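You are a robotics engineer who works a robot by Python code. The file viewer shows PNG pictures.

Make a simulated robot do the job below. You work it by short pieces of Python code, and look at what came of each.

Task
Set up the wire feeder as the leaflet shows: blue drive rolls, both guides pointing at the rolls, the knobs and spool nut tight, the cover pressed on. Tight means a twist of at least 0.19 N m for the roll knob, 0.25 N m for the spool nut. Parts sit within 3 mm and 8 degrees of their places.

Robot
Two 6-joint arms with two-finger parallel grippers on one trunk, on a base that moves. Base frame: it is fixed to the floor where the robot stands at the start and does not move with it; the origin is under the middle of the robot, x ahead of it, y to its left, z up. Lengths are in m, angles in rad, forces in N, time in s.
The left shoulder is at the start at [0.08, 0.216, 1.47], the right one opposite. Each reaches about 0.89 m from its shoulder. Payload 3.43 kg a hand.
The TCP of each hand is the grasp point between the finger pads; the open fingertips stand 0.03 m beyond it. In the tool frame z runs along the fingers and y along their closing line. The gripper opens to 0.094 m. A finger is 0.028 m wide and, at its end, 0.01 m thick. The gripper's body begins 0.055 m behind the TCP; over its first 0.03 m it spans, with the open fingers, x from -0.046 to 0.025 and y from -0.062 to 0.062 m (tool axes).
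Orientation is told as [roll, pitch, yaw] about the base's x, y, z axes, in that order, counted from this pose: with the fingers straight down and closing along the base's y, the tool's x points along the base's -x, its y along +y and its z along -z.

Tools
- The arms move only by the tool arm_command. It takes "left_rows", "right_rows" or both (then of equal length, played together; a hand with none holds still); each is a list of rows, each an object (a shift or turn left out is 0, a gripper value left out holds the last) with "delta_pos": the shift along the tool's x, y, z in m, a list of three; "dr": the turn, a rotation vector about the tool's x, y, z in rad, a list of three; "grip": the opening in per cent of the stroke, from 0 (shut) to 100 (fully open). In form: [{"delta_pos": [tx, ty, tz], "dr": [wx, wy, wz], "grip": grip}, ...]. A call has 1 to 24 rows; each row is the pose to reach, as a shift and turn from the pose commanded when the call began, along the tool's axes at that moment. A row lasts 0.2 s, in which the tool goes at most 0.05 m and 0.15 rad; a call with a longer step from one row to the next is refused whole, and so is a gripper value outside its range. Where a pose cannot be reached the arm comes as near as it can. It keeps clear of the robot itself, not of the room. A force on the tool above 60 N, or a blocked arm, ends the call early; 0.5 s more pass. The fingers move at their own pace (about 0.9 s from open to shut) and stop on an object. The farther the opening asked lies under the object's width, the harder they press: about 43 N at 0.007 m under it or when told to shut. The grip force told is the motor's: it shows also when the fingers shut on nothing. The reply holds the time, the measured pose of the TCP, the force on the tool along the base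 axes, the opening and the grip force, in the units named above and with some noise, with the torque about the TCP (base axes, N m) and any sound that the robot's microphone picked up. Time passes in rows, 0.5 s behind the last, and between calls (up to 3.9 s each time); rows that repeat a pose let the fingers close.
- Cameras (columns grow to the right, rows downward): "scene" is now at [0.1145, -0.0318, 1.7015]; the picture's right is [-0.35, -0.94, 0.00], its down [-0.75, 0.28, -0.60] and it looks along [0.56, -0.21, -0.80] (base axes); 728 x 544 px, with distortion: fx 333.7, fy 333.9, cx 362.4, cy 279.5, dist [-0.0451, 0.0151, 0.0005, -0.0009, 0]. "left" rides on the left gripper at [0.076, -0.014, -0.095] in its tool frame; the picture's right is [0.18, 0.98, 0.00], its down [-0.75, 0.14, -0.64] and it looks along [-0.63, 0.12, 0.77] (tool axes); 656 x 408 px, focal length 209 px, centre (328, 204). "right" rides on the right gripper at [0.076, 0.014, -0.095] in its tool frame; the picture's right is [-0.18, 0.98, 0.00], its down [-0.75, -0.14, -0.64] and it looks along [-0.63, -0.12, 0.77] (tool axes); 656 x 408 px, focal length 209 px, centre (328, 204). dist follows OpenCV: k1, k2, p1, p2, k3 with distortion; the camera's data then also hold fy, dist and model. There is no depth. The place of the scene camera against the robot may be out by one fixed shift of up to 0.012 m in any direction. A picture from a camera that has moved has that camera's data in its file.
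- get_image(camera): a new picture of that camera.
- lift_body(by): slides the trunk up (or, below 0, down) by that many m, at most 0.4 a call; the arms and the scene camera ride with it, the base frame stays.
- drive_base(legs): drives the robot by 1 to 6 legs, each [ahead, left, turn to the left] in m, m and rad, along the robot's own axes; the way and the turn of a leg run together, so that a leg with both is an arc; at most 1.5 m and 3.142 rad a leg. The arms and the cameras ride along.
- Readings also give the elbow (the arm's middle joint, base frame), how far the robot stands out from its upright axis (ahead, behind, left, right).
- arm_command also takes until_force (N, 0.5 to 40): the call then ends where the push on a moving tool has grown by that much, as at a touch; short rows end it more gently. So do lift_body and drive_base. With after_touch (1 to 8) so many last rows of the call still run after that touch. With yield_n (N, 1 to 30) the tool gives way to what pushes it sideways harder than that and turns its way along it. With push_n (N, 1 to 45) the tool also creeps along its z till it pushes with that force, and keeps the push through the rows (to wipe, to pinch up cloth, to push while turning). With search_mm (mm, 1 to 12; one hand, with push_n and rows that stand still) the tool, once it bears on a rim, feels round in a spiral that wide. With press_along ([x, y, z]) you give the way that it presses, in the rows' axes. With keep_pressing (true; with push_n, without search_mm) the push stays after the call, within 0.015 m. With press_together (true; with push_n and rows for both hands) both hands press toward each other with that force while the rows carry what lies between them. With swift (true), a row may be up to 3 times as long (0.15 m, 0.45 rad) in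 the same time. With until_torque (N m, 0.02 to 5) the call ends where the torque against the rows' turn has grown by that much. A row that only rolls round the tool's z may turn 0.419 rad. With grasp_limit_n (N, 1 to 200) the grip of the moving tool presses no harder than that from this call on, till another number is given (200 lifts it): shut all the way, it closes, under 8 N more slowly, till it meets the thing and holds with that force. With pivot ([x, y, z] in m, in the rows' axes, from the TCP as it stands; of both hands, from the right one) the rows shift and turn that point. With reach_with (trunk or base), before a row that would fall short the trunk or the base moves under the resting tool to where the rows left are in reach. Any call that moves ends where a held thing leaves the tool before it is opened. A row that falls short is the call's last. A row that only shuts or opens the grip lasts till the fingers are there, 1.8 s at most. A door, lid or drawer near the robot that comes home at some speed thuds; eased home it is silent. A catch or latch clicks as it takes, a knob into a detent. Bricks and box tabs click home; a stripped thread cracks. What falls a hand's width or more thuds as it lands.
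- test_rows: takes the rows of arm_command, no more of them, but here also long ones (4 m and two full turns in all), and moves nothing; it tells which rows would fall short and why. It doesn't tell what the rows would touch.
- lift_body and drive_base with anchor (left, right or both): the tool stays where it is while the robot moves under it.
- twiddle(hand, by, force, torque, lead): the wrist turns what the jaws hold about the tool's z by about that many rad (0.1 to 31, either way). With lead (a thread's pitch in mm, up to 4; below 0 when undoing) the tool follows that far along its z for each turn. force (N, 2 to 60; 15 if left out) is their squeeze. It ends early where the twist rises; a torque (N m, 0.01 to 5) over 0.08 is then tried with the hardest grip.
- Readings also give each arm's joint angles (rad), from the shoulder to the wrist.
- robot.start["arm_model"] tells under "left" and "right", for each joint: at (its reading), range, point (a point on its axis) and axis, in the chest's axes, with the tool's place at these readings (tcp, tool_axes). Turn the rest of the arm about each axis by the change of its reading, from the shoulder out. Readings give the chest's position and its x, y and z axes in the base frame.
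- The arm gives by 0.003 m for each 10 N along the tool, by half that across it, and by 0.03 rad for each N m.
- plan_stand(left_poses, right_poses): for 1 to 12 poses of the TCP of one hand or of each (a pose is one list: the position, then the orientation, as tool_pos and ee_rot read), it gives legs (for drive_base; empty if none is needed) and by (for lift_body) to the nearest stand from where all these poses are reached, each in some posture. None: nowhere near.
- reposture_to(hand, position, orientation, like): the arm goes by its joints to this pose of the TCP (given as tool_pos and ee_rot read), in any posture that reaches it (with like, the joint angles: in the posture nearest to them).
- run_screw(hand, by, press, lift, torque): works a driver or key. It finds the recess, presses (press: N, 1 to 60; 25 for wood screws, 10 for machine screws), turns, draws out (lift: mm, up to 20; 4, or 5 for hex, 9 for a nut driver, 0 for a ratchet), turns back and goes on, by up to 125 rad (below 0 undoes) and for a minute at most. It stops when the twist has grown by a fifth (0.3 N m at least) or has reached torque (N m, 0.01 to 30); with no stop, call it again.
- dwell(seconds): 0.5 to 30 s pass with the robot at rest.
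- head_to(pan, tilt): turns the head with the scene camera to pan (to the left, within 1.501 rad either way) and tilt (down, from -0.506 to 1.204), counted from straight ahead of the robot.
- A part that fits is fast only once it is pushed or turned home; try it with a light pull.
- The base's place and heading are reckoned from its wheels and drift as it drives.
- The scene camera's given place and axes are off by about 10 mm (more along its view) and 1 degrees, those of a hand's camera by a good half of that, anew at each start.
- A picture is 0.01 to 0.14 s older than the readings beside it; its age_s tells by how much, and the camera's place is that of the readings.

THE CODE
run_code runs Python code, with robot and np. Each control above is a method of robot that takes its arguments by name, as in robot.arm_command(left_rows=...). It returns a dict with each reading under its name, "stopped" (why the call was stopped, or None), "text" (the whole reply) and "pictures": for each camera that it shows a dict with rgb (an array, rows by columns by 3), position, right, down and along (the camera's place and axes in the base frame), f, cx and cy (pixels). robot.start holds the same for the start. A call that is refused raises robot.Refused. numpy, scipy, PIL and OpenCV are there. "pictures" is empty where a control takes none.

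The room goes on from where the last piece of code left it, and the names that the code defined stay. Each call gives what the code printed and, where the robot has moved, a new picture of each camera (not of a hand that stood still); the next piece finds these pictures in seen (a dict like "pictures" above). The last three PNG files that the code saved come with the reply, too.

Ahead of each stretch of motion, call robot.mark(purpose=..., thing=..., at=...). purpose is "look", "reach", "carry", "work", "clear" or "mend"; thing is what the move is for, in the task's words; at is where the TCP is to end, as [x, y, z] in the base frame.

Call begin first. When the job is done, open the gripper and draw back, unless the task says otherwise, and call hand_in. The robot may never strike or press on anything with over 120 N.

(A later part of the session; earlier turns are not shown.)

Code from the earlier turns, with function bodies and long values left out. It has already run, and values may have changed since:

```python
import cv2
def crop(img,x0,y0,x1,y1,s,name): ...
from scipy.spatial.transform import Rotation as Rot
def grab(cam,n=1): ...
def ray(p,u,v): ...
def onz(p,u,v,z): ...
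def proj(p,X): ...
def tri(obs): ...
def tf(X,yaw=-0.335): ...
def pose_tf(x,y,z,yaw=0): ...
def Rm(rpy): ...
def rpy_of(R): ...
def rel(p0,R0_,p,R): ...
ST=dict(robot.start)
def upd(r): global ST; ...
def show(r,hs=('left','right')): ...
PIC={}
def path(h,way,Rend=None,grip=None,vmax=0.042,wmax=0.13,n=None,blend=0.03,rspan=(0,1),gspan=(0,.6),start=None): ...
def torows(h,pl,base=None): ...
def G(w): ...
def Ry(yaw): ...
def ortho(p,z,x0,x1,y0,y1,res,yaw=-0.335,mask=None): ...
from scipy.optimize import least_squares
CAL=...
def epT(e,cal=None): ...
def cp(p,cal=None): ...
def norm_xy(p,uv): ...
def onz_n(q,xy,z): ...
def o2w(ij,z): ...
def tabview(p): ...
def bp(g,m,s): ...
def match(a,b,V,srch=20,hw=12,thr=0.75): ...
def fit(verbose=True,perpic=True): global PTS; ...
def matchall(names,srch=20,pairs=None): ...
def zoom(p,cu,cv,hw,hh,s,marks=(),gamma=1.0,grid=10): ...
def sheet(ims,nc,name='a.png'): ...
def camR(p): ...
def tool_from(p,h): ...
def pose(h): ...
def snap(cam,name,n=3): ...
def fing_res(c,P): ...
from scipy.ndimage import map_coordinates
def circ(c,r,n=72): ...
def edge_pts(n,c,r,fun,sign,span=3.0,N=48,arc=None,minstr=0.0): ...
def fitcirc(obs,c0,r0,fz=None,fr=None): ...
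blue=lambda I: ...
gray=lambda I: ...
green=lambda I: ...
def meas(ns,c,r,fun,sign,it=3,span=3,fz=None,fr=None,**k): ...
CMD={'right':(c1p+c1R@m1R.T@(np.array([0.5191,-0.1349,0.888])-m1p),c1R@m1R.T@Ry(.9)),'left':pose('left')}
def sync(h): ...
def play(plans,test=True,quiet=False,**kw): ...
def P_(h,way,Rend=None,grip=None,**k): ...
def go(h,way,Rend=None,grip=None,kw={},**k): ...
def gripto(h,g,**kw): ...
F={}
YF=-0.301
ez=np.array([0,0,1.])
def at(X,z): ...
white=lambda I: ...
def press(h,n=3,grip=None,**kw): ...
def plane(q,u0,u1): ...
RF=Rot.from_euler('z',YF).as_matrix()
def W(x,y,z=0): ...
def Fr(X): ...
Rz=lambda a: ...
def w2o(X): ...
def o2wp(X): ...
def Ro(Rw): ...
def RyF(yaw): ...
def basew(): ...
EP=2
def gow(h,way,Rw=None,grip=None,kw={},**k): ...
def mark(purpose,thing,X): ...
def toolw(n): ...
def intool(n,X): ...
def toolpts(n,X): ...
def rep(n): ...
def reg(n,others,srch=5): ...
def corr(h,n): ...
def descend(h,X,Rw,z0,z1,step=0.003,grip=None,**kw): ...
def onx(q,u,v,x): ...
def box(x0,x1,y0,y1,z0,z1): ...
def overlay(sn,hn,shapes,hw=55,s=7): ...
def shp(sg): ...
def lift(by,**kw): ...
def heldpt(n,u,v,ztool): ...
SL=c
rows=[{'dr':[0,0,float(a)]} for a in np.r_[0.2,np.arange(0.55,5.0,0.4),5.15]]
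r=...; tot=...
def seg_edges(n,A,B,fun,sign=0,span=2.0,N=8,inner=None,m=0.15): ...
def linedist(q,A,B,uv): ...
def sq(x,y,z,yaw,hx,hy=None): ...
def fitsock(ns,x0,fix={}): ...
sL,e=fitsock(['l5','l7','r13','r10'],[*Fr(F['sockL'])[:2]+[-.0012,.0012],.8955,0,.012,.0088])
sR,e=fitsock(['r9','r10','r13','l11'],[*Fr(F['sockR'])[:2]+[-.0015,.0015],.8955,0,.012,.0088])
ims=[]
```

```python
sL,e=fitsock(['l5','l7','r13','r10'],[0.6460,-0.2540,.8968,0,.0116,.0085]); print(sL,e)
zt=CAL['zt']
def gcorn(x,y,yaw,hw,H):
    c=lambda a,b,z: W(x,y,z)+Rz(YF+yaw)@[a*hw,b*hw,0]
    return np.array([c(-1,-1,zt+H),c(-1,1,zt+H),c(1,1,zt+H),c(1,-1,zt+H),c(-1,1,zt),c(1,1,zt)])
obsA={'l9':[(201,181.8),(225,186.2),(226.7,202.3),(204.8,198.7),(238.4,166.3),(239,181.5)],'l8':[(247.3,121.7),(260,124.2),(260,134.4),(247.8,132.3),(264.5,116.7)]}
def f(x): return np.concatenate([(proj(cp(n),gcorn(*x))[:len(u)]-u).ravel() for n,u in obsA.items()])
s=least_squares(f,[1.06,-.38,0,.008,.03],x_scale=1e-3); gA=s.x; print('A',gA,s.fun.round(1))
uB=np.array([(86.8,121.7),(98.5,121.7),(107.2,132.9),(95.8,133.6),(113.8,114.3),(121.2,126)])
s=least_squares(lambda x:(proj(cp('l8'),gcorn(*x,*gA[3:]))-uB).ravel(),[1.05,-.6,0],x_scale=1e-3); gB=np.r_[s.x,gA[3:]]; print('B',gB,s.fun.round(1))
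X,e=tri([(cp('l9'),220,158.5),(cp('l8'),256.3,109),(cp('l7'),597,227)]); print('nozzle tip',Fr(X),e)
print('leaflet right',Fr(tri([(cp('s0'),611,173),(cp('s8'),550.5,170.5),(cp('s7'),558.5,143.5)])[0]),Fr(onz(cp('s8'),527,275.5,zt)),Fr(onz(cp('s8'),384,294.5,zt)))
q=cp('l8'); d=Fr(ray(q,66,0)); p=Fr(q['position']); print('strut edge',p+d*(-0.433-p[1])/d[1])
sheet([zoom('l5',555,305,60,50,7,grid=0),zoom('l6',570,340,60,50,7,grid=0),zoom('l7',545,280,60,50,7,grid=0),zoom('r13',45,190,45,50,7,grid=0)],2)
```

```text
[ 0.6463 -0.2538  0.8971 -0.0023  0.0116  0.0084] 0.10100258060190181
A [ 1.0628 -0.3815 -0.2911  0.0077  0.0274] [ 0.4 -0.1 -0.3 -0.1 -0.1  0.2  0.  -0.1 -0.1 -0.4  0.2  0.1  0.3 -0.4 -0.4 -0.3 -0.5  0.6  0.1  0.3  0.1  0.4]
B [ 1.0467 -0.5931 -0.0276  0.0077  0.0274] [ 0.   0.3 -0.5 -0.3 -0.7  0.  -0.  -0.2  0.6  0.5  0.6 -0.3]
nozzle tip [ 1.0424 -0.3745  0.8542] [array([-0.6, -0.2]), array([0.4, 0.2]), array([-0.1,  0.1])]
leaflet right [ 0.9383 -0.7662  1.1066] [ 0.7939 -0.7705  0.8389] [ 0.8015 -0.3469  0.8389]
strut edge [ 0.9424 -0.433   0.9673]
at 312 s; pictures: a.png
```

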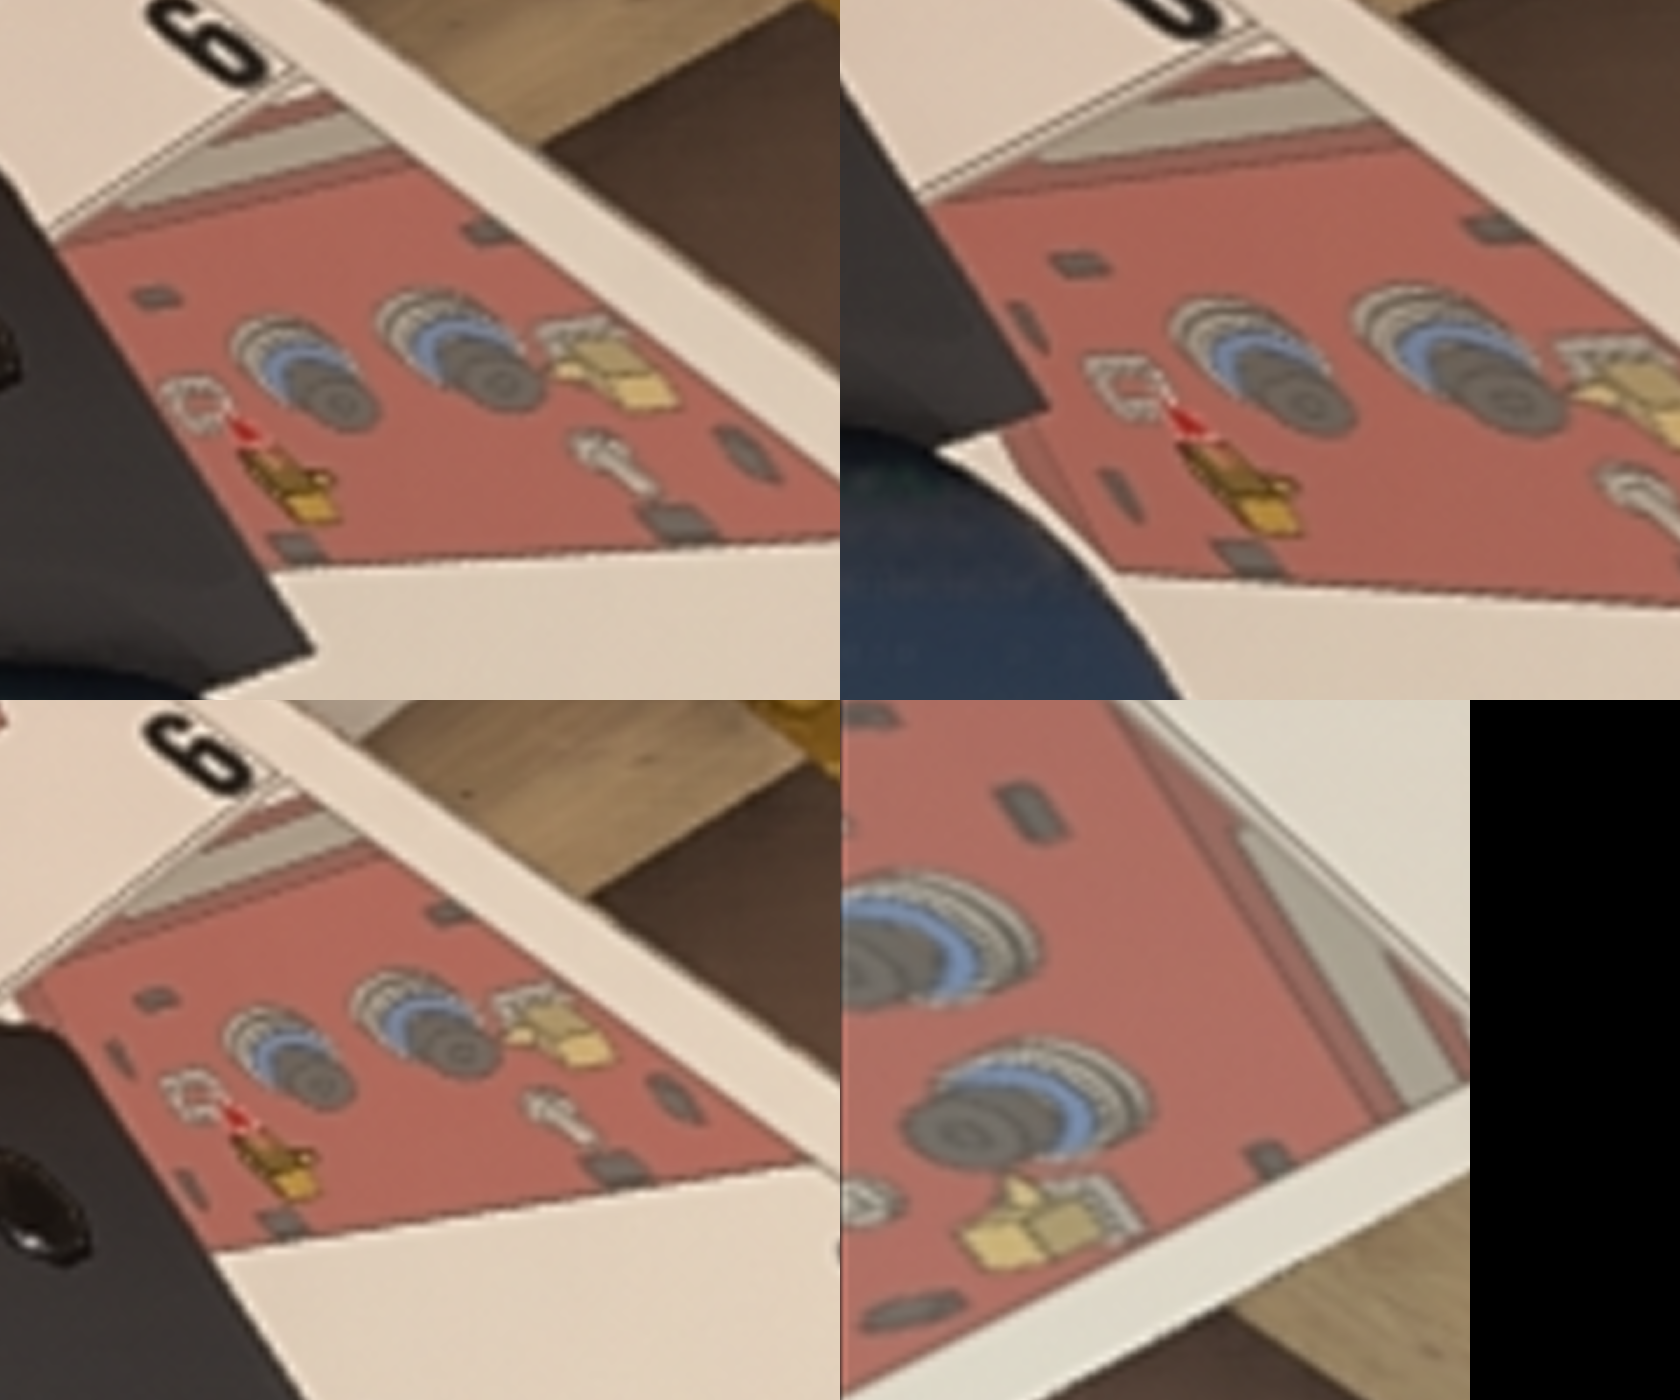

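```python
from scipy.spatial import cKDTree
def quadpts(a,b,c,d,h=0.004):
    a,b,c,d=map(np.array,(a,b,c,d)); n=int(max(np.linalg.norm(b-a),np.linalg.norm(c-d))/h)+2; m=int(max(np.linalg.norm(d-a),np.linalg.norm(c-b))/h)+2
    u,v=np.meshgrid(np.linspace(0,1,n),np.linspace(0,1,m)); u=u.reshape(-1,1); v=v.reshape(-1,1)
    return (a*(1-u)+b*u)*(1-v)+(d*(1-u)+c*u)*v
LEAF=np.vstack([quadpts((.8015,-.347,.839),(.794,-.771,.839),(.942,-.771,1.106),(.952,-.347,1.104)),
  quadpts((.80,-.433,.839),(.98,-.433,.839),(.92,-.433,1.05),(.92,-.433,1.05)),quadpts((.796,-.687,.839),(.975,-.687,.839),(.915,-.687,1.05),(.915,-.687,1.05))])
LT=cKDTree(LEAF)
def boxpts(x0,x1,y0,y1,z0,z1,h=0.008):
    g=np.stack(np.meshgrid(*[np.linspace(a,b,int((b-a)/h)+2) for a,b in ((x0,x1),(y0,y1),(z0,z1))]),-1).reshape(-1,3); return g
def handpts(h,w):
    sg=1 if h=='right' else -1
    return np.vstack([boxpts(-.014,.014,w/2,w/2+.016,-.055,.012),boxpts(-.014,.014,-w/2-.016,-w/2,-.055,.012),boxpts(-.014,.014,w/2,w/2+.01,.012,.03),boxpts(-.014,.014,-w/2-.01,-w/2,.012,.03),
      boxpts(-.025,.025,-.056,.056,-.10,-.055),boxpts(-.046,-.025,-.02,.02,-.105,-.06),boxpts(.03,.095,sg*.014-.016,sg*.014+.016,-.125,-.085)])
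def armgeom(sh,p,R):
    wr=p-0.205*R[:,2]; d=wr-sh; r=np.hypot(d[0],d[1]); D=np.linalg.norm(d); u=np.array([d[0],d[1],0])/r
    if D>0.684: return None
    a=np.arctan2(d[2],r)-np.arccos((D*D+.364**2-.32**2)/(2*D*.364)); el=sh+.364*(np.cos(a)*u+np.sin(a)*ez)
    e=np.arctan2((wr-el)[2],(wr-el)@u)+0.115; fa=np.cos(e)*u+np.sin(e)*ez
    return wr,el,fa,D,np.arccos(np.clip(fa@R[:,2],-1,1))
def clear(h,sh,p,R,w=0.04):
    """all in the F frame; returns clearances"""
    g=armgeom(sh,p,R)
    if g is None: return {'reach':9}
    wr,el,fa,D,q6=g; t=np.linspace(0,1,40)[:,None]
    fo=wr-fa*0.30*t; up=sh+(el-sh)*t; nk=wr+R[:,2]*0.10*t; H=handpts(h,w)@R.T+p
    return dict(D=D,q6=q6,fore=LT.query(fo)[0].min()-.04,upper=LT.query(up)[0].min()-.06,neck=LT.query(nk)[0].min()-.035,hand=LT.query(H)[0].min(),wall=1.122-max(H[:,0].max(),wr[0]+.04,el[0]+.06),low=H[:,2].min())
def shoulderF(h,zc=None):
    c,hd=basew(); s=c+Rz(hd)@[0.08,0.216 if h=='left' else -0.216,0]; s[2]=ST['chest position'][2] if zc is None else zc; return Fr(s)
def checkpl(h,pl,zc=None,w=0.04):
    sh=shoulderF(h,zc); Rr_=epT(EP)[0]; cs=[clear(h,sh,Fr(o2wp(p)),RF.T@Rr_@R,w) for p,R,g in pl]
    if any('reach' in c for c in cs): print('out of reach',[i for i,c in enumerate(cs) if 'reach' in c]); cs=[c for c in cs if 'reach' not in c]
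    print({k:round(float((max if k in('D','q6') else min)(c[k] for c in cs)),3) for k in cs[0]})
def tilted(yaw,roll,pitch):
    """world rotation: wrist leans toward tool +y by roll, toward tool +x (camera side) by pitch"""
    return RyF(yaw)@Rot.from_euler('y',-pitch).as_matrix()@Rot.from_euler('x',roll).as_matrix()
print(shoulderF('left'))
for roll in (0,5,8,10,12):
    R=tilted(gA[2],np.radians(roll),np.radians(3)); tip=W(gA[0],gA[1],zt+0.013); p=tip-0.03*R[:,2]
    print(roll,Fr(p-0.205*R[:,2]),{k:round(float(v),3) for k,v in clear('left',shoulderF('left',1.27),Fr(p),RF.T@R).items()})
```

```text
[ 0.4888 -0.0507  1.469 ]
0 [ 1.051  -0.378   1.0866] {'D': 0.676, 'q6': 1.524, 'fore': -0.013, 'upper': 0.147, 'neck': 0.066, 'hand': 0.053, 'wall': 0.014, 'low': 0.851}
5 [ 1.0569 -0.3584  1.0857] {'D': 0.672, 'q6': 1.54, 'fore': 0.004, 'upper': 0.15, 'neck': 0.072, 'hand': 0.056, 'wall': 0.012, 'low': 0.849}
8 [ 1.0605 -0.3467  1.0843] {'D': 0.67, 'q6': 1.544, 'fore': 0.015, 'upper': 0.152, 'neck': 0.075, 'hand': 0.058, 'wall': 0.01, 'low': 0.847}
10 [ 1.0629 -0.3389  1.083 ] {'D': 0.669, 'q6': 1.544, 'fore': 0.022, 'upper': 0.154, 'neck': 0.078, 'hand': 0.059, 'wall': 0.009, 'low': 0.846}
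12 [ 1.0653 -0.3312  1.0815] {'D': 0.668, 'q6': 1.544, 'fore': 0.029, 'upper': 0.156, 'neck': 0.082, 'hand': 0.06, 'wall': 0.008, 'low': 0.845}
at 312 s; pictures: none, as the robot has not moved
```

```python
RgA=tilted(gA[2],np.radians(8.5),np.radians(3)); tipA=W(gA[0],gA[1],zt+0.0135); pA=tipA-0.03*RgA[:,2]
mark('reach','wire guide',pA)
c0=o2wp(CMD['left'][0])
way=[at(c0,0.985),W(0.74,-0.255,0.997),W(0.90,-0.24,1.02),W(0.99,-0.255,1.085),W(1.035,-0.29,1.115),W(1.05,-0.32,1.118)]
pl=P_('left',[w2o(w) for w in way],Ro(RgA),G(0.04),blend=0.04,rspan=(.08,.9),gspan=(.15,1))
checkpl('left',pl); print(len(pl))
for dz in (0.05,.1,.15,.2): checkpl('left',[(pl[-1][0]-[0,0,dz],pl[-1][1],None)],zc=1.469-dz)
r=play({'left':pl})
if r and not r['stopped']:
    r=lift(-0.20)
    snap('left','l22',5); snap('scene','s11'); reg('l22',['l8','l9','l7']); rep('l22')
    q=cp('l22'); c=gcorn(*gA)
    zoom('l22',*proj(q,c[0])[0],40,35,14,[proj(q,c[[0,1,2,3,0]]),proj(q,c[[1,4,5,2]])],gamma=.7,grid=5).save('a.png')
```

```text
{'D': 0.626, 'q6': 1.995, 'fore': 0.142, 'upper': 0.244, 'neck': 0.088, 'hand': 0.05, 'wall': 0.023, 'low': 0.923}
17
{'D': 0.626, 'q6': 1.82, 'fore': 0.125, 'upper': 0.223, 'neck': 0.091, 'hand': 0.061, 'wall': 0.023, 'low': 1.033}
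{'D': 0.626, 'q6': 1.82, 'fore': 0.089, 'upper': 0.204, 'neck': 0.073, 'hand': 0.037, 'wall': 0.023, 'low': 0.983}
{'D': 0.626, 'q6': 1.82, 'fore': 0.061, 'upper': 0.187, 'neck': 0.073, 'hand': 0.044, 'wall': 0.023, 'low': 0.933}
{'D': 0.626, 'q6': 1.82, 'fore': 0.052, 'upper': 0.171, 'neck': 0.077, 'hand': 0.054, 'wall': 0.023, 'low': 0.883}
t 316.1 stopped: None
  left pos [0.93, -0.5784, 1.1171] rot [-0.146, -0.045, -0.541] F [0.2, 0.0, -0.5] T [-0.01, 0.02, 0.02] w 0.04 grip 0.0 q [0.143, 0.855, 0.0, 1.021, 0.145, -1.812, 0.145]
  base [0.2421, -0.2748, -0.79] chest [0.2404, -0.2745, 1.469]
  > left joints allow a turn about the tool's z of: [3.142, -2.793]
t 319.0 stopped: None
  left pos [0.928, -0.5788, 0.9169] rot [-0.148, -0.046, -0.538] F [-0.2, 0.0, 0.2] T [0.01, 0.03, 0.01] w 0.04 grip 0.1 q [0.141, 0.853, 0.0, 1.023, 0.147, -1.81, 0.145]
  base [0.2421, -0.2748, -0.79] chest [0.2396, -0.2746, 1.2709]
l22 matches [12, 10, 0] corr [-0.0003 -0.      0.0006 -0.0005 -0.0007 -0.0007] zt 0.8389
l22 tool F [ 1.0497 -0.3181  0.9174] rpy F [-0.1448 -0.0454 -0.2883]
at 319 s; pictures: scene, right, left, a.png
```

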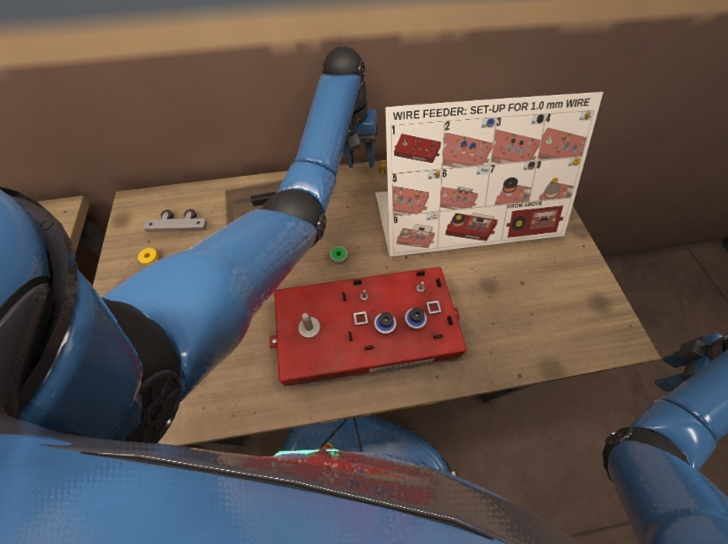

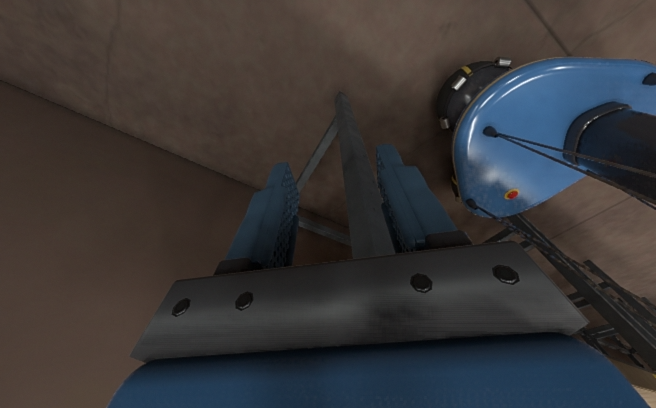

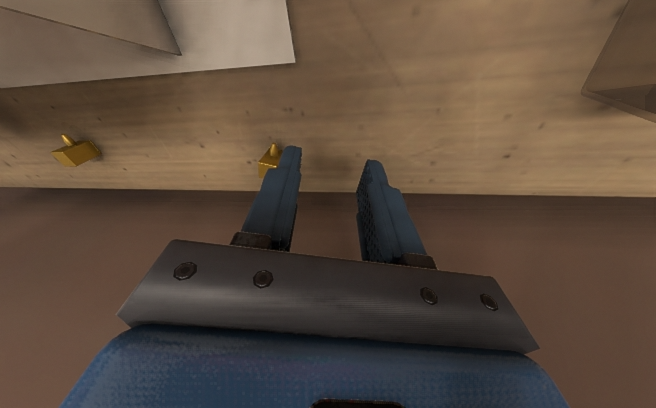

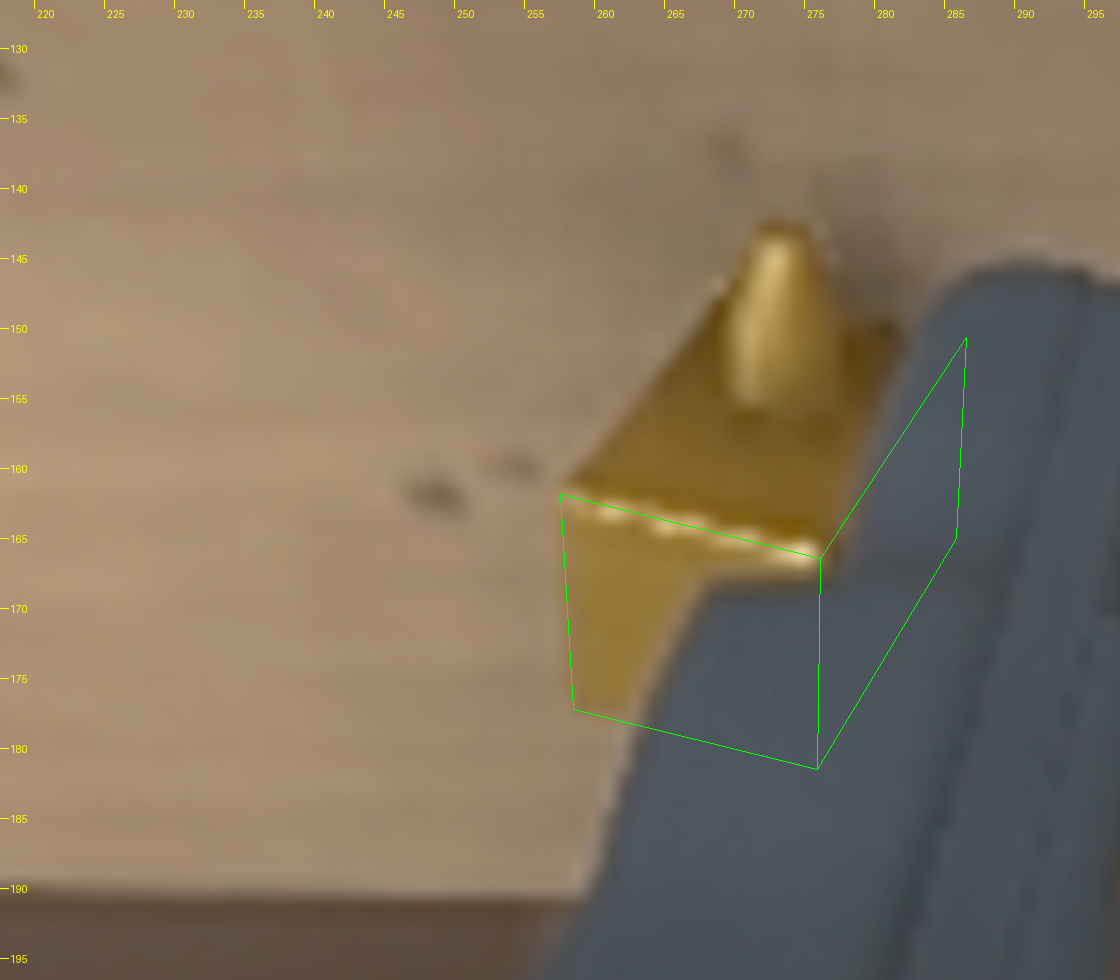

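```python
off=corr('left','l22'); print(off)
pA2=pA-0.001*RgA[:,1]
way=[pA2-0.028*RgA[:,2]+off,pA2+off]
pl=P_('left',[w2o(w) for w in way],Ro(RgA),blend=0.012,vmax=0.01); checkpl('left',pl); print(len(pl))
r=play({'left':pl},until_force=4)
snap('left','l23',5); snap('scene','s12'); rep('l23'); print(Fr(pA2))
q=cp('l23'); c=gcorn(*gA)
zoom('l23',330,180,55,50,10,[proj(q,c[[0,1,2,3,0]])],gamma=.7,grid=5).save('a.png')
```

```text
[-0.0003 -0.0019  0.0006]
{'D': 0.671, 'q6': 1.807, 'fore': 0.013, 'upper': 0.152, 'neck': 0.072, 'hand': 0.04, 'wall': 0.01, 'low': 0.848}
11
t 322.9 stopped: None
  left pos [0.9254, -0.6396, 0.8807] rot [-0.148, -0.046, -0.538] F [-0.5, 0.0, -0.2] T [0.01, 0.0, 0.03] w 0.04 grip 0.0 q [0.065, 1.03, 0.0, 0.562, 0.136, -1.518, 0.18]
  base [0.2421, -0.2748, -0.79] chest [0.24, -0.275, 1.2708]
  > left joints allow a turn about the tool's z of: [3.142, -2.793]
l23 tool F [ 1.0621 -0.3783  0.8816] rpy F [-0.1447 -0.0448 -0.2883]
[ 1.0623 -0.3777  0.8822]
at 323 s; pictures: scene, left, a.png
```

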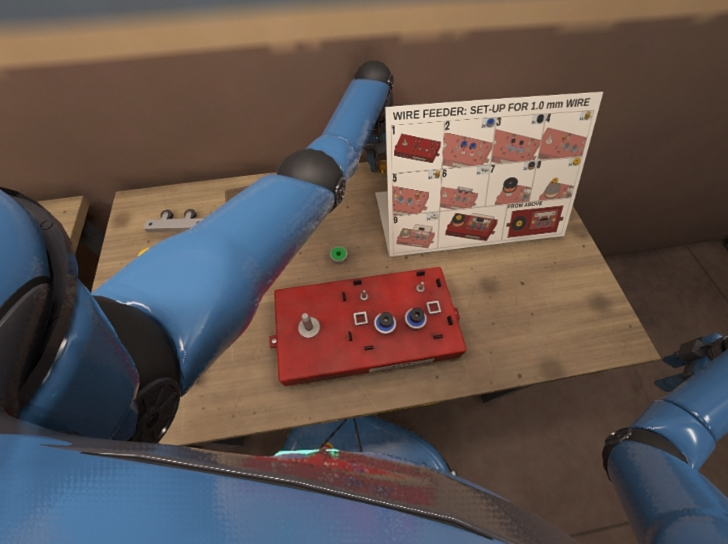

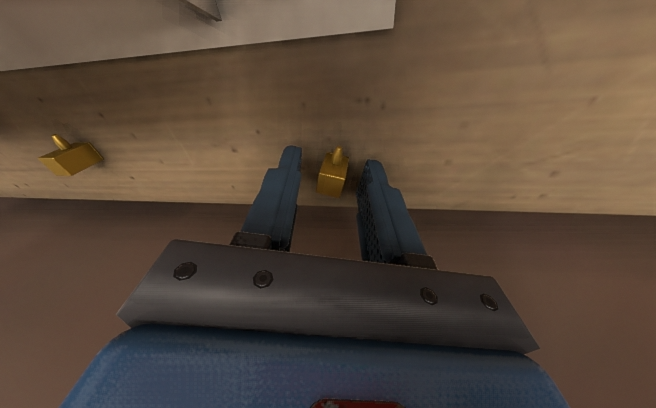

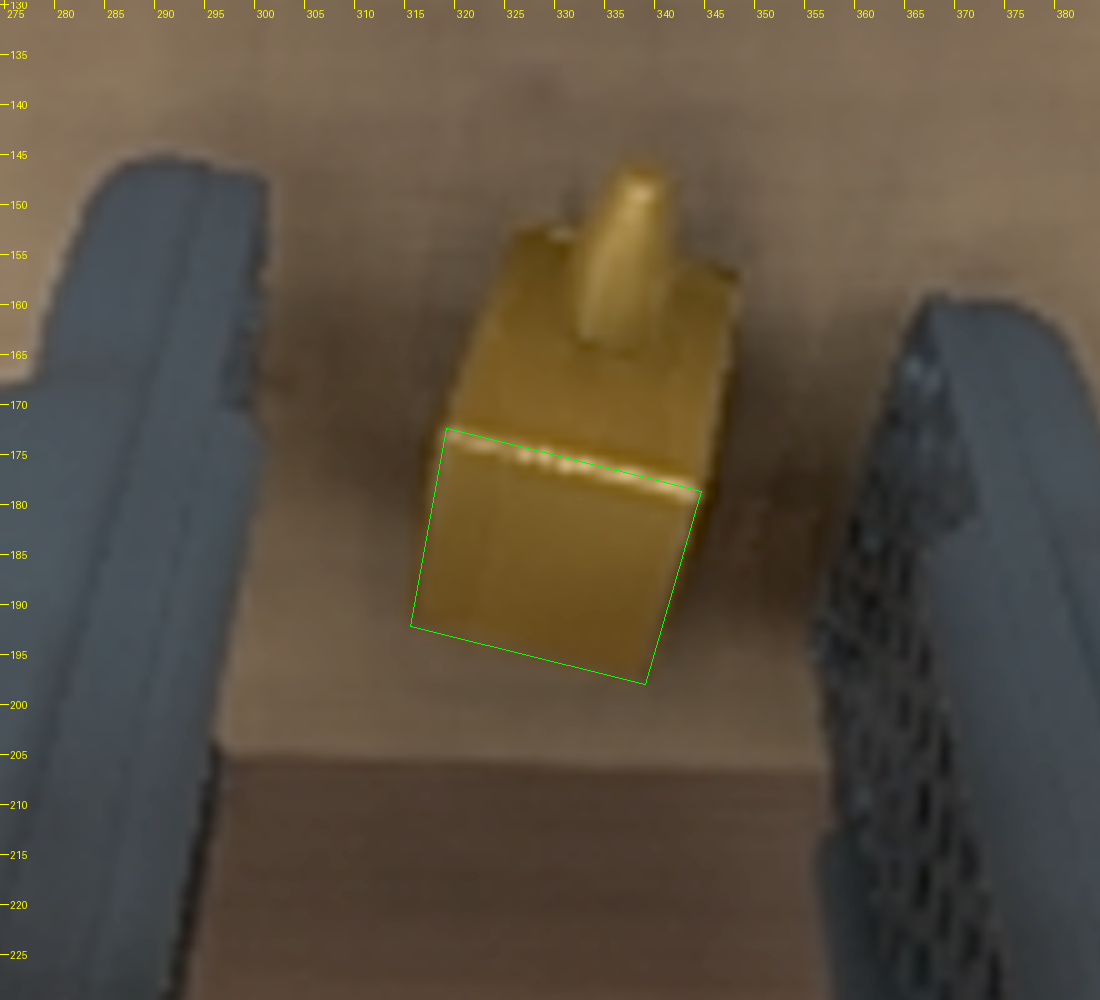

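```python
gripto('left',0)
snap('left','l24',5); rep('l24')
def gtool(x,hw=0.0079,H=0.0278):
    """guide corners in the tool frame: x = top centre (3), rotvec (3); nozzle along +x"""
    R=Rot.from_rotvec(x[3:6]).as_matrix()
    return np.array([[hw,-hw,0],[hw,hw,0],[-hw,hw,0],[-hw,-hw,0],[hw,-hw,H],[hw,hw,H],[0,0,H],[.0217,0,H-.0153]])@R.T+x[:3]
c=toolpts('l24',gtool(np.array([0,0,0.016,0,0.05,0])))
q=cp('l24')
zoom('l24',330,180,40,40,14,[proj(q,c[[0,1,2,3,0]]),proj(q,c[[0,4,5,1]]),proj(q,c[7])],gamma=.7,grid=5).save('a.png')
```

```text
t 323.9 stopped: None
  left pos [0.9256, -0.6398, 0.8807] rot [-0.147, -0.046, -0.538] F [-0.2, 0.4, 1.4] T [0.0, 0.01, -0.01] w 0.0148 grip 43.2 q [0.065, 1.031, 0.0, 0.555, 0.136, -1.515, 0.18]
  base [0.2421, -0.2748, -0.79] chest [0.2398, -0.2749, 1.2708]
  > left joints allow a turn about the tool's z of: [3.142, -2.793]
l24 tool F [ 1.0624 -0.3784  0.8815] rpy F [-0.1445 -0.0449 -0.2882]
at 324 s; pictures: scene, left, a.png
```

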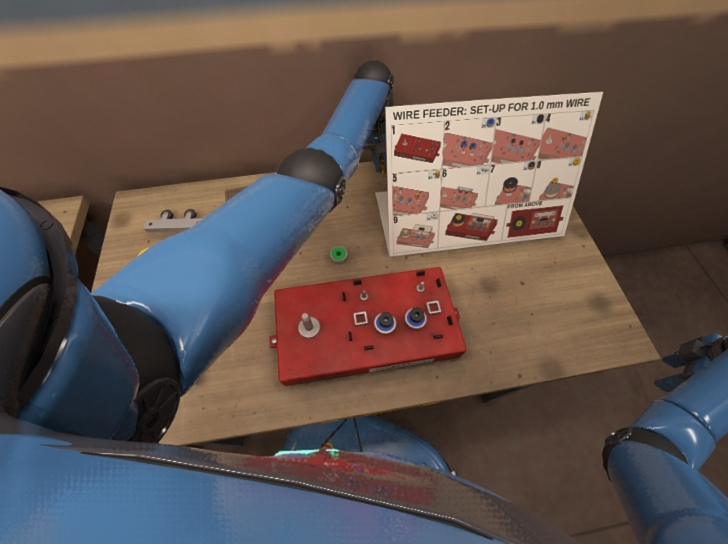

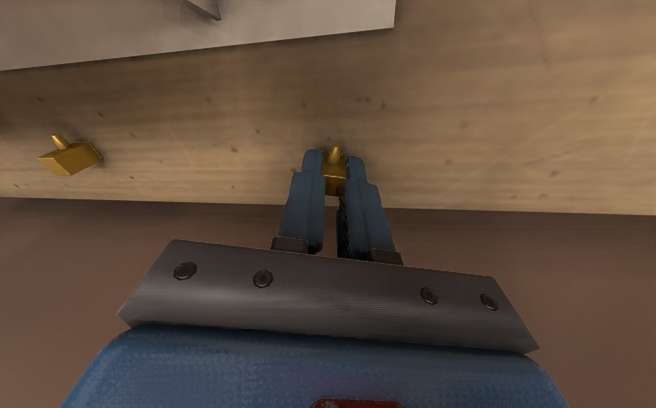

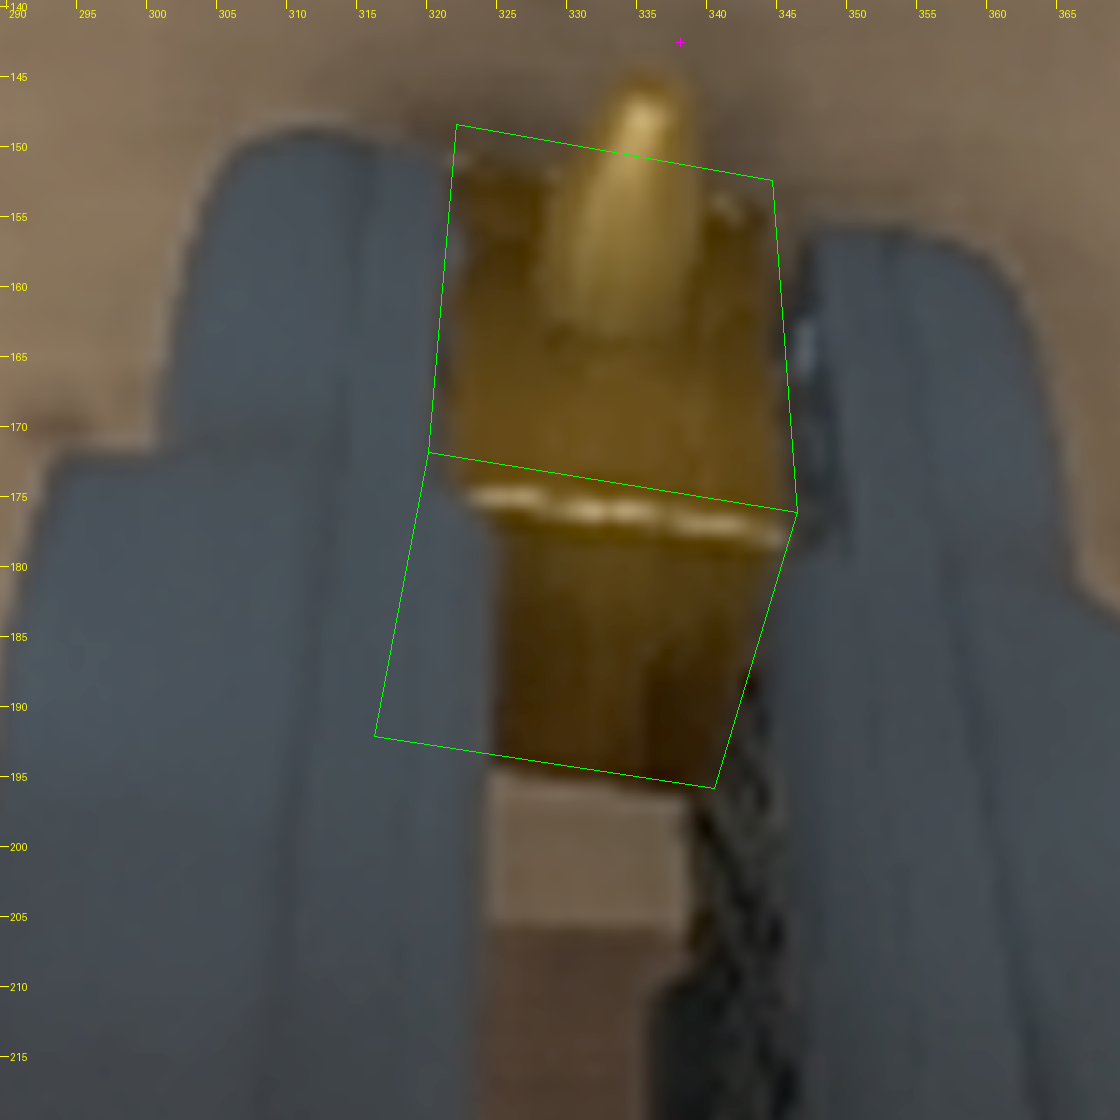

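```python
SKL=W(0.6463,-0.2538,0.897); SKR=W(0.6458,-0.3937,0.897)
mark('carry','wire guide',at(SKL,0.932))
c0=o2wp(CMD['left'][0])
pl=P_('left',[w2o(c0-0.022*RgA[:,2]),w2o(W(1.05,-0.32,0.915))],Ro(RgA),grip=0,gspan=(0,1),blend=0.02,vmax=0.02); checkpl('left',pl)
r=play({'left':pl},quiet=True)
if r and not r['stopped']:
    r=lift(0.20)
    RpL=tilted(np.pi/2,0,0.045)
    way=[W(1.0,-0.265,1.085),W(0.90,-0.245,1.02),W(0.74,-0.25,0.995),at(SKL,0.985),at(SKL,0.962)]
    pl=P_('left',[w2o(w) for w in way],Ro(RpL),grip=0,gspan=(0,1),blend=0.04,vmax=0.036,rspan=(.15,.95),wmax=0.145); checkpl('left',pl,w=.016)
    r=play({'left':pl})
    snap('left','l25',5); reg('l25',['l18','l11','s8','r0','r13']); rep('l25')
    q=cp('l25')
    zoom('l25',330,160,55,55,11,[proj(q,sq(*sL[:4],sL[4])),proj(q,sq(*sL[:4],sL[5]))],gamma=.7,grid=5).save('a.png')
```

```text
{'D': 0.669, 'q6': 1.808, 'fore': 0.014, 'upper': 0.152, 'neck': 0.072, 'hand': 0.042, 'wall': 0.01, 'low': 0.854}
t 328.7 stopped: None
  left pos [0.9298, -0.5799, 1.1107] rot [-0.147, -0.044, -0.539] F [-0.3, 0.8, 0.3] T [-0.02, 0.0, -0.01] w 0.0148 grip 43.4 q [0.141, 0.85, 0.0, 1.021, 0.145, -1.805, 0.145]
  base [0.2421, -0.2748, -0.79] chest [0.24, -0.2747, 1.4676]
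{'D': 0.619, 'q6': 1.979, 'fore': 0.143, 'upper': 0.246, 'neck': 0.082, 'hand': 0.046, 'wall': 0.029, 'low': 0.931}
t 332.8 stopped: None
  left pos [0.5524, -0.4151, 0.9606] rot [-0.001, -0.045, 1.319] F [0.0, -0.3, -0.7] T [-0.04, -0.01, 0.0] w 0.0148 grip 42.8 q [-0.384, -0.237, 0.0, 2.108, -0.028, -1.908, 2.484]
  base [0.2421, -0.2748, -0.79] chest [0.2395, -0.2729, 1.4679]
  > left joints allow a turn about the tool's z of: [5.411, -0.524]
l25 matches [21, 23, 11, 12, 12] corr [-0.0005 -0.0001  0.0005  0.0003 -0.0001 -0.0009] zt 0.8389
l25 tool F [ 0.645  -0.2525  0.9616] rpy F [ 0.0033 -0.0437  1.5688]
at 333 s; pictures: scene, right, left, a.png
```

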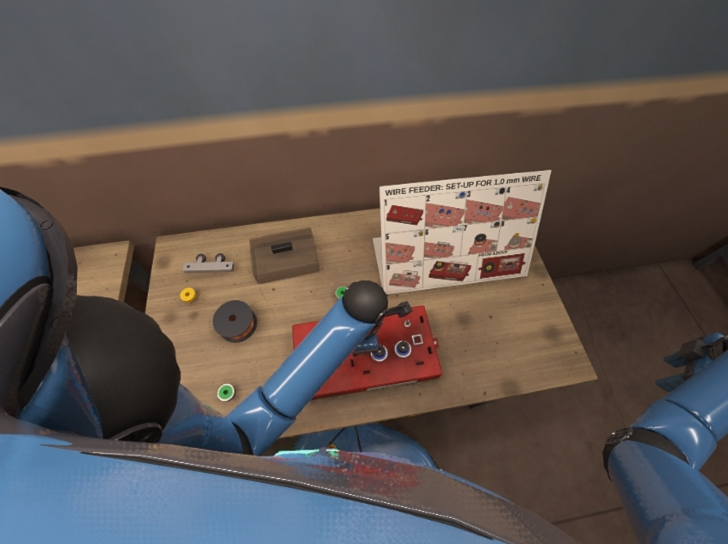

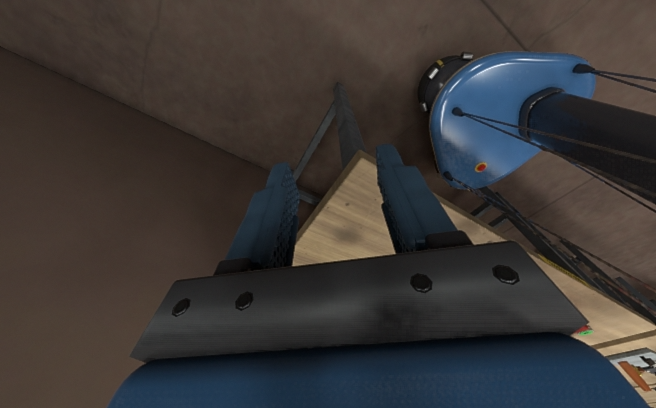

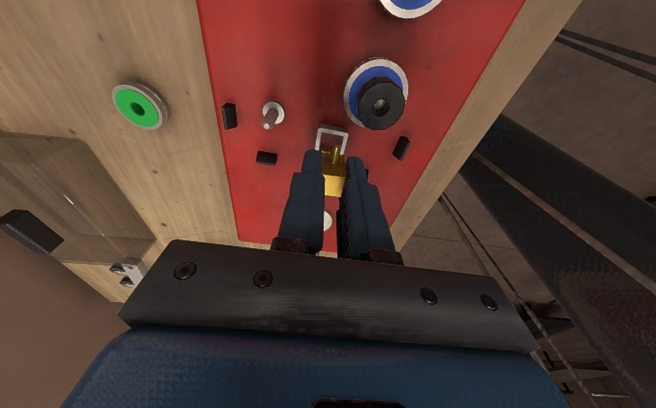

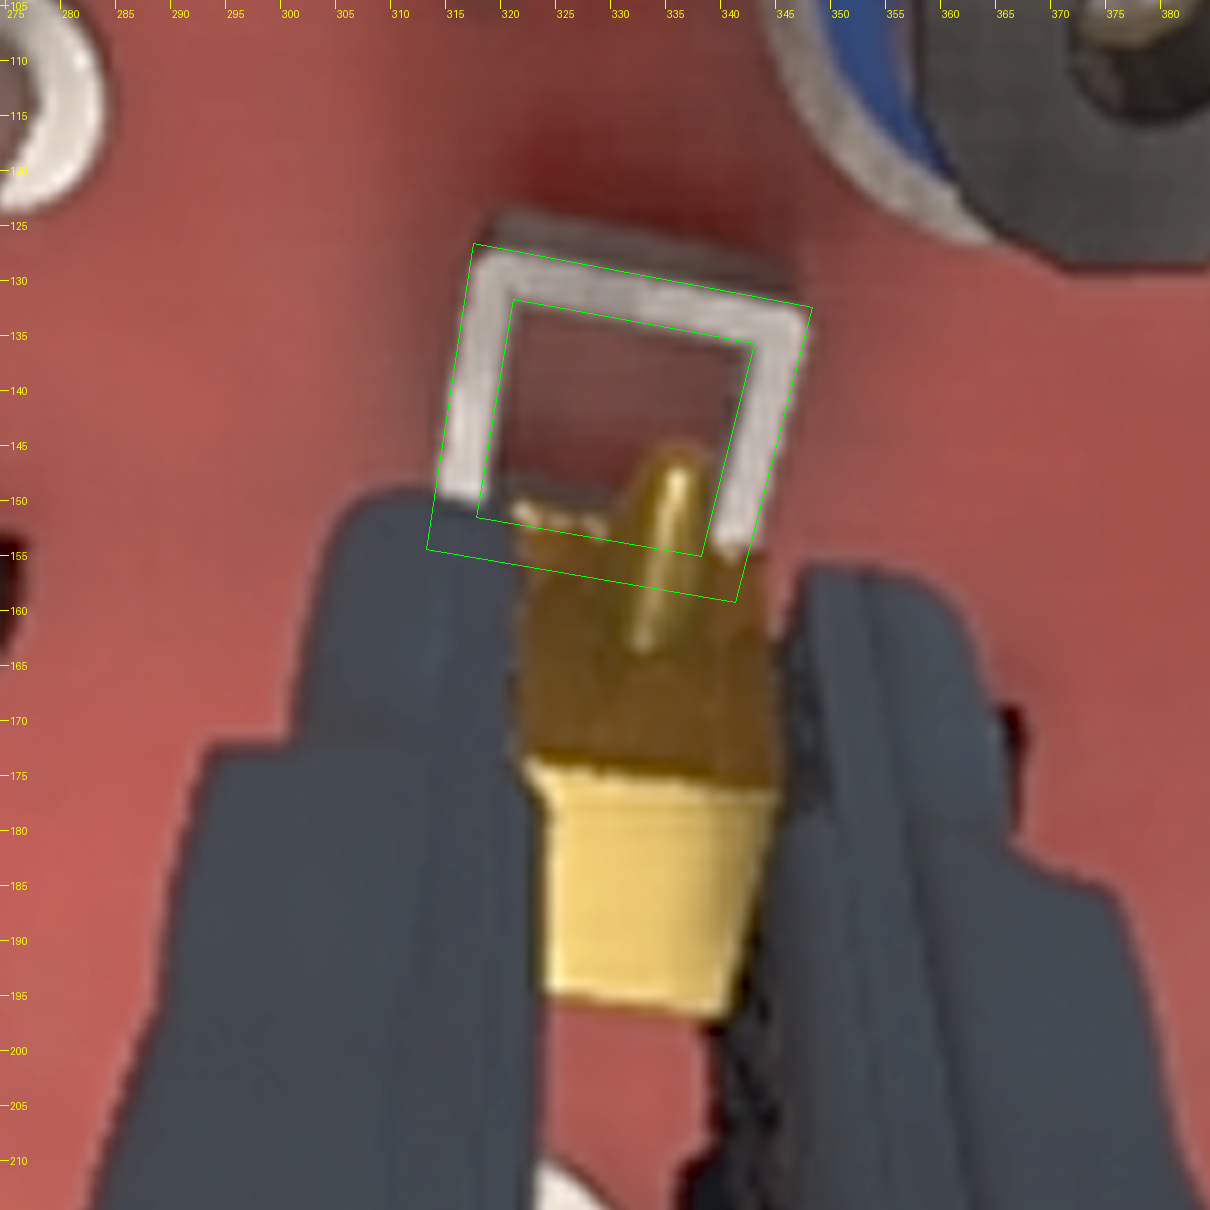

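```python
def fitguide(n,pts_,edges,x0,sig):
    q=cp(n)
    def f(x):
        c=toolpts(n,gtool(x)); uv=proj(q,c)
        o=[(uv[i]-np.array(u))/0.5 for i,u in pts_.items()]
        for (i,j),us in edges.items(): o.append(linedist(q,c[i],c[j],np.array(us))/0.3)
        return np.concatenate(o+[(x-x0)/sig])
    s=least_squares(f,x0,x_scale=sig); return s.x,s.fun.round(1)
xg,e=fitguide('l25',{4:(321.2,150.0),5:(344.2,154.4),1:(345.6,176.6),2:(340.4,197.2)},{(0,1):[(323,173.8),(334,175.3)],(3,2):[(325,194.9)]},np.array([-.001,0,.0148,0,.045,0]),np.array([.002,.0004,.0007,.02,.02,.02]))
print(xg,e)
c=toolpts('l25',gtool(xg)); print('bottom',Fr(c[6]),'nozzle',Fr(c[7]))
Rg=toolw('l25')[1]@Rot.from_rotvec(xg[3:]).as_matrix(); print('guide rpy F',rpy_of(RF.T@Rg))
```

```text
[-0.0004 -0.0003  0.0152  0.0005  0.0303 -0.0119] [ 0.4  0.3 -0.4 -1.   0.6  1.1 -0.1 -0.  -0.5  0.1  0.3  0.3 -0.8  0.5  0.  -0.7 -0.6]
bottom [ 0.6452 -0.2511  0.9187] nozzle [ 0.6454 -0.273   0.9337]
guide rpy F [ 0.0025 -0.0133  1.5807]
at 333 s; pictures: none, as the robot has not moved
```

```python
Rp=RyF(np.pi/2-0.002)@Rot.from_rotvec(xg[3:]*[0,1,0.6]).as_matrix().T
off=corr('left','l25'); print(off)
bt=gtool(xg)[6]
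tg=SKL-Rp@bt+off; print(Fr(tg))
gow('left',[at(tg,tg[2]+0.012),at(tg,tg[2]+0.005)],Rp,kw=dict(quiet=True),vmax=0.006,blend=0.004)
r=descend('left',tg,Rp,tg[2]+0.005,tg[2]-0.014,0.002,until_force=6)
snap('left','l26',5); rep('l26'); print('bottom',Fr(toolpts('l26',bt)[0]))
q=cp('l26')
zoom('l26',330,170,45,45,12,[proj(q,sq(*sL[:4],sL[4]))],gamma=.7,grid=5).save('a.png')
```

```text
[ 0.001  -0.0016  0.0004]
[ 0.6474 -0.2559  0.9404]
(resynced left)
t 336.5 stopped: stopped in row 10 (left hand): the force on the tool changed by as much as was asked; the commanded pose now lies on the row's line, as far along as the tool got
  left pos [0.5544, -0.4161, 0.9307] rot [0.007, -0.03, 1.309] F [-0.7, 0.4, 0.3] T [0.02, -0.01, -0.01] w 0.0148 grip 42.9 q [-0.374, -0.248, 0.0, 2.023, -0.016, -1.801, 2.47]
  base [0.2421, -0.2748, -0.79] chest [0.2394, -0.2727, 1.4678]
  > left joints allow a turn about the tool's z of: [5.411, -0.524]
l26 tool F [ 0.646  -0.2547  0.9311] rpy F [ 0.008  -0.0283  1.5608]
bottom [ 0.6459 -0.2539  0.8881]
at 336 s; pictures: scene, left, a.png
```

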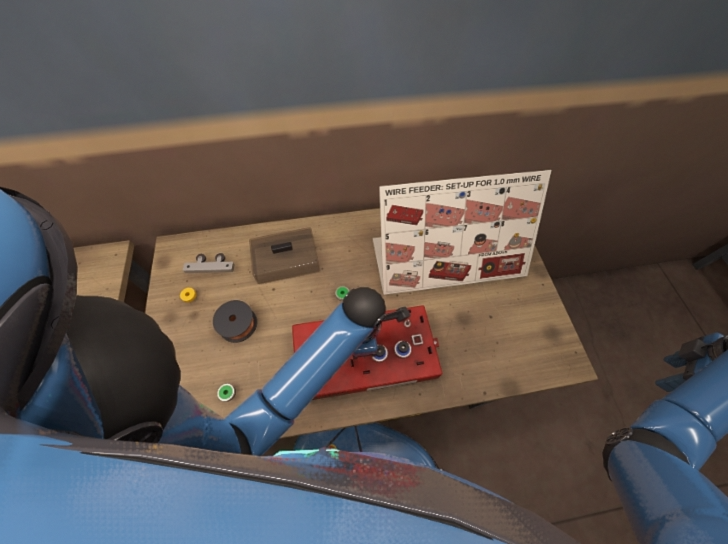

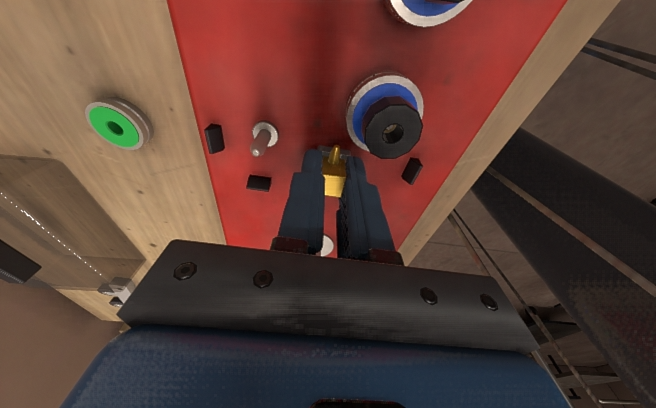

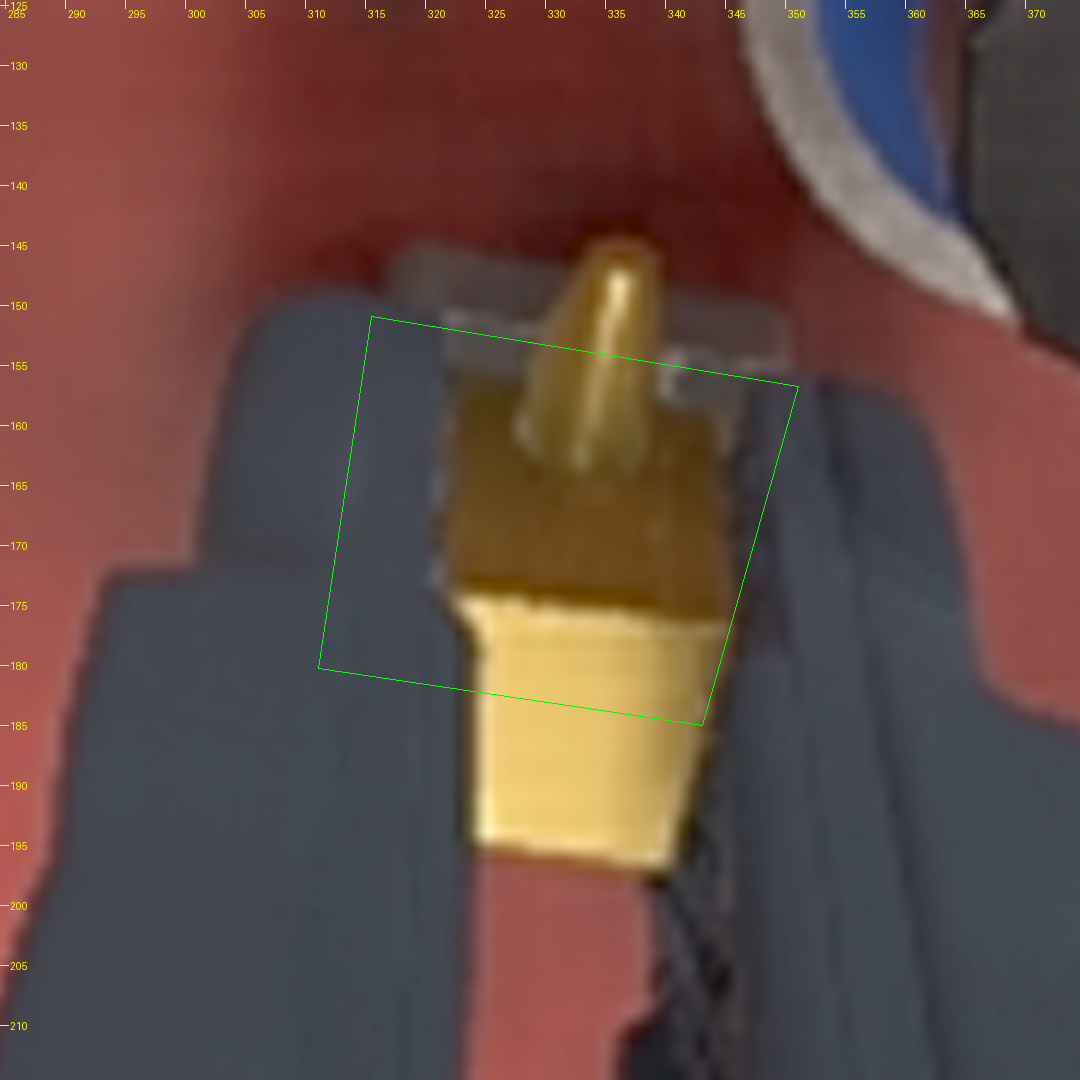

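```python
mark('work','wire guide',at(SKL,0.930))
r=press('left',n=5,push_n=15)
z1=ST['left_tool_pos'][2]
p0_,R0_=CMD['left']
r=play({'left':[(p0_+[0,0,0.001],R0_,None),(p0_+[0,0,0.002],R0_,None),(p0_+[0,0,0.003],R0_,None),(p0_+[0,0,0.003],R0_,None),(p0_+[0,0,0.003],R0_,None)]},test=False)
snap('left','l27',3)
sheet([zoom('l26',335,165,30,35,12,gamma=.7,grid=5),zoom('l27',335,165,30,35,12,gamma=.7,grid=5)],2)
```

```text
t 337.6 stopped: None
  left pos [0.5543, -0.4161, 0.9305] rot [0.003, -0.031, 1.31] F [0.6, 2.0, 13.5] T [0.18, -0.02, 0.02] w 0.0148 grip 42.7 q [-0.375, -0.246, 0.0, 2.019, -0.019, -1.801, 2.471]
  base [0.2421, -0.2748, -0.79] chest [0.2397, -0.2723, 1.4669]
  > left joints allow a turn about the tool's z of: [5.411, -0.524]
t 338.7 stopped: None
  left pos [0.5543, -0.416, 0.9306] rot [0.002, -0.03, 1.309] F [0.0, 1.3, 7.5] T [0.04, -0.05, -0.01] w 0.0148 grip 42.4 q [-0.377, -0.25, 0.0, 2.023, -0.019, -1.799, 2.473]
  base [0.2422, -0.2748, -0.79] chest [0.2399, -0.2738, 1.4683]
  > left joints allow a turn about the tool's z of: [5.411, -0.524]
at 339 s; pictures: scene, a.png
```

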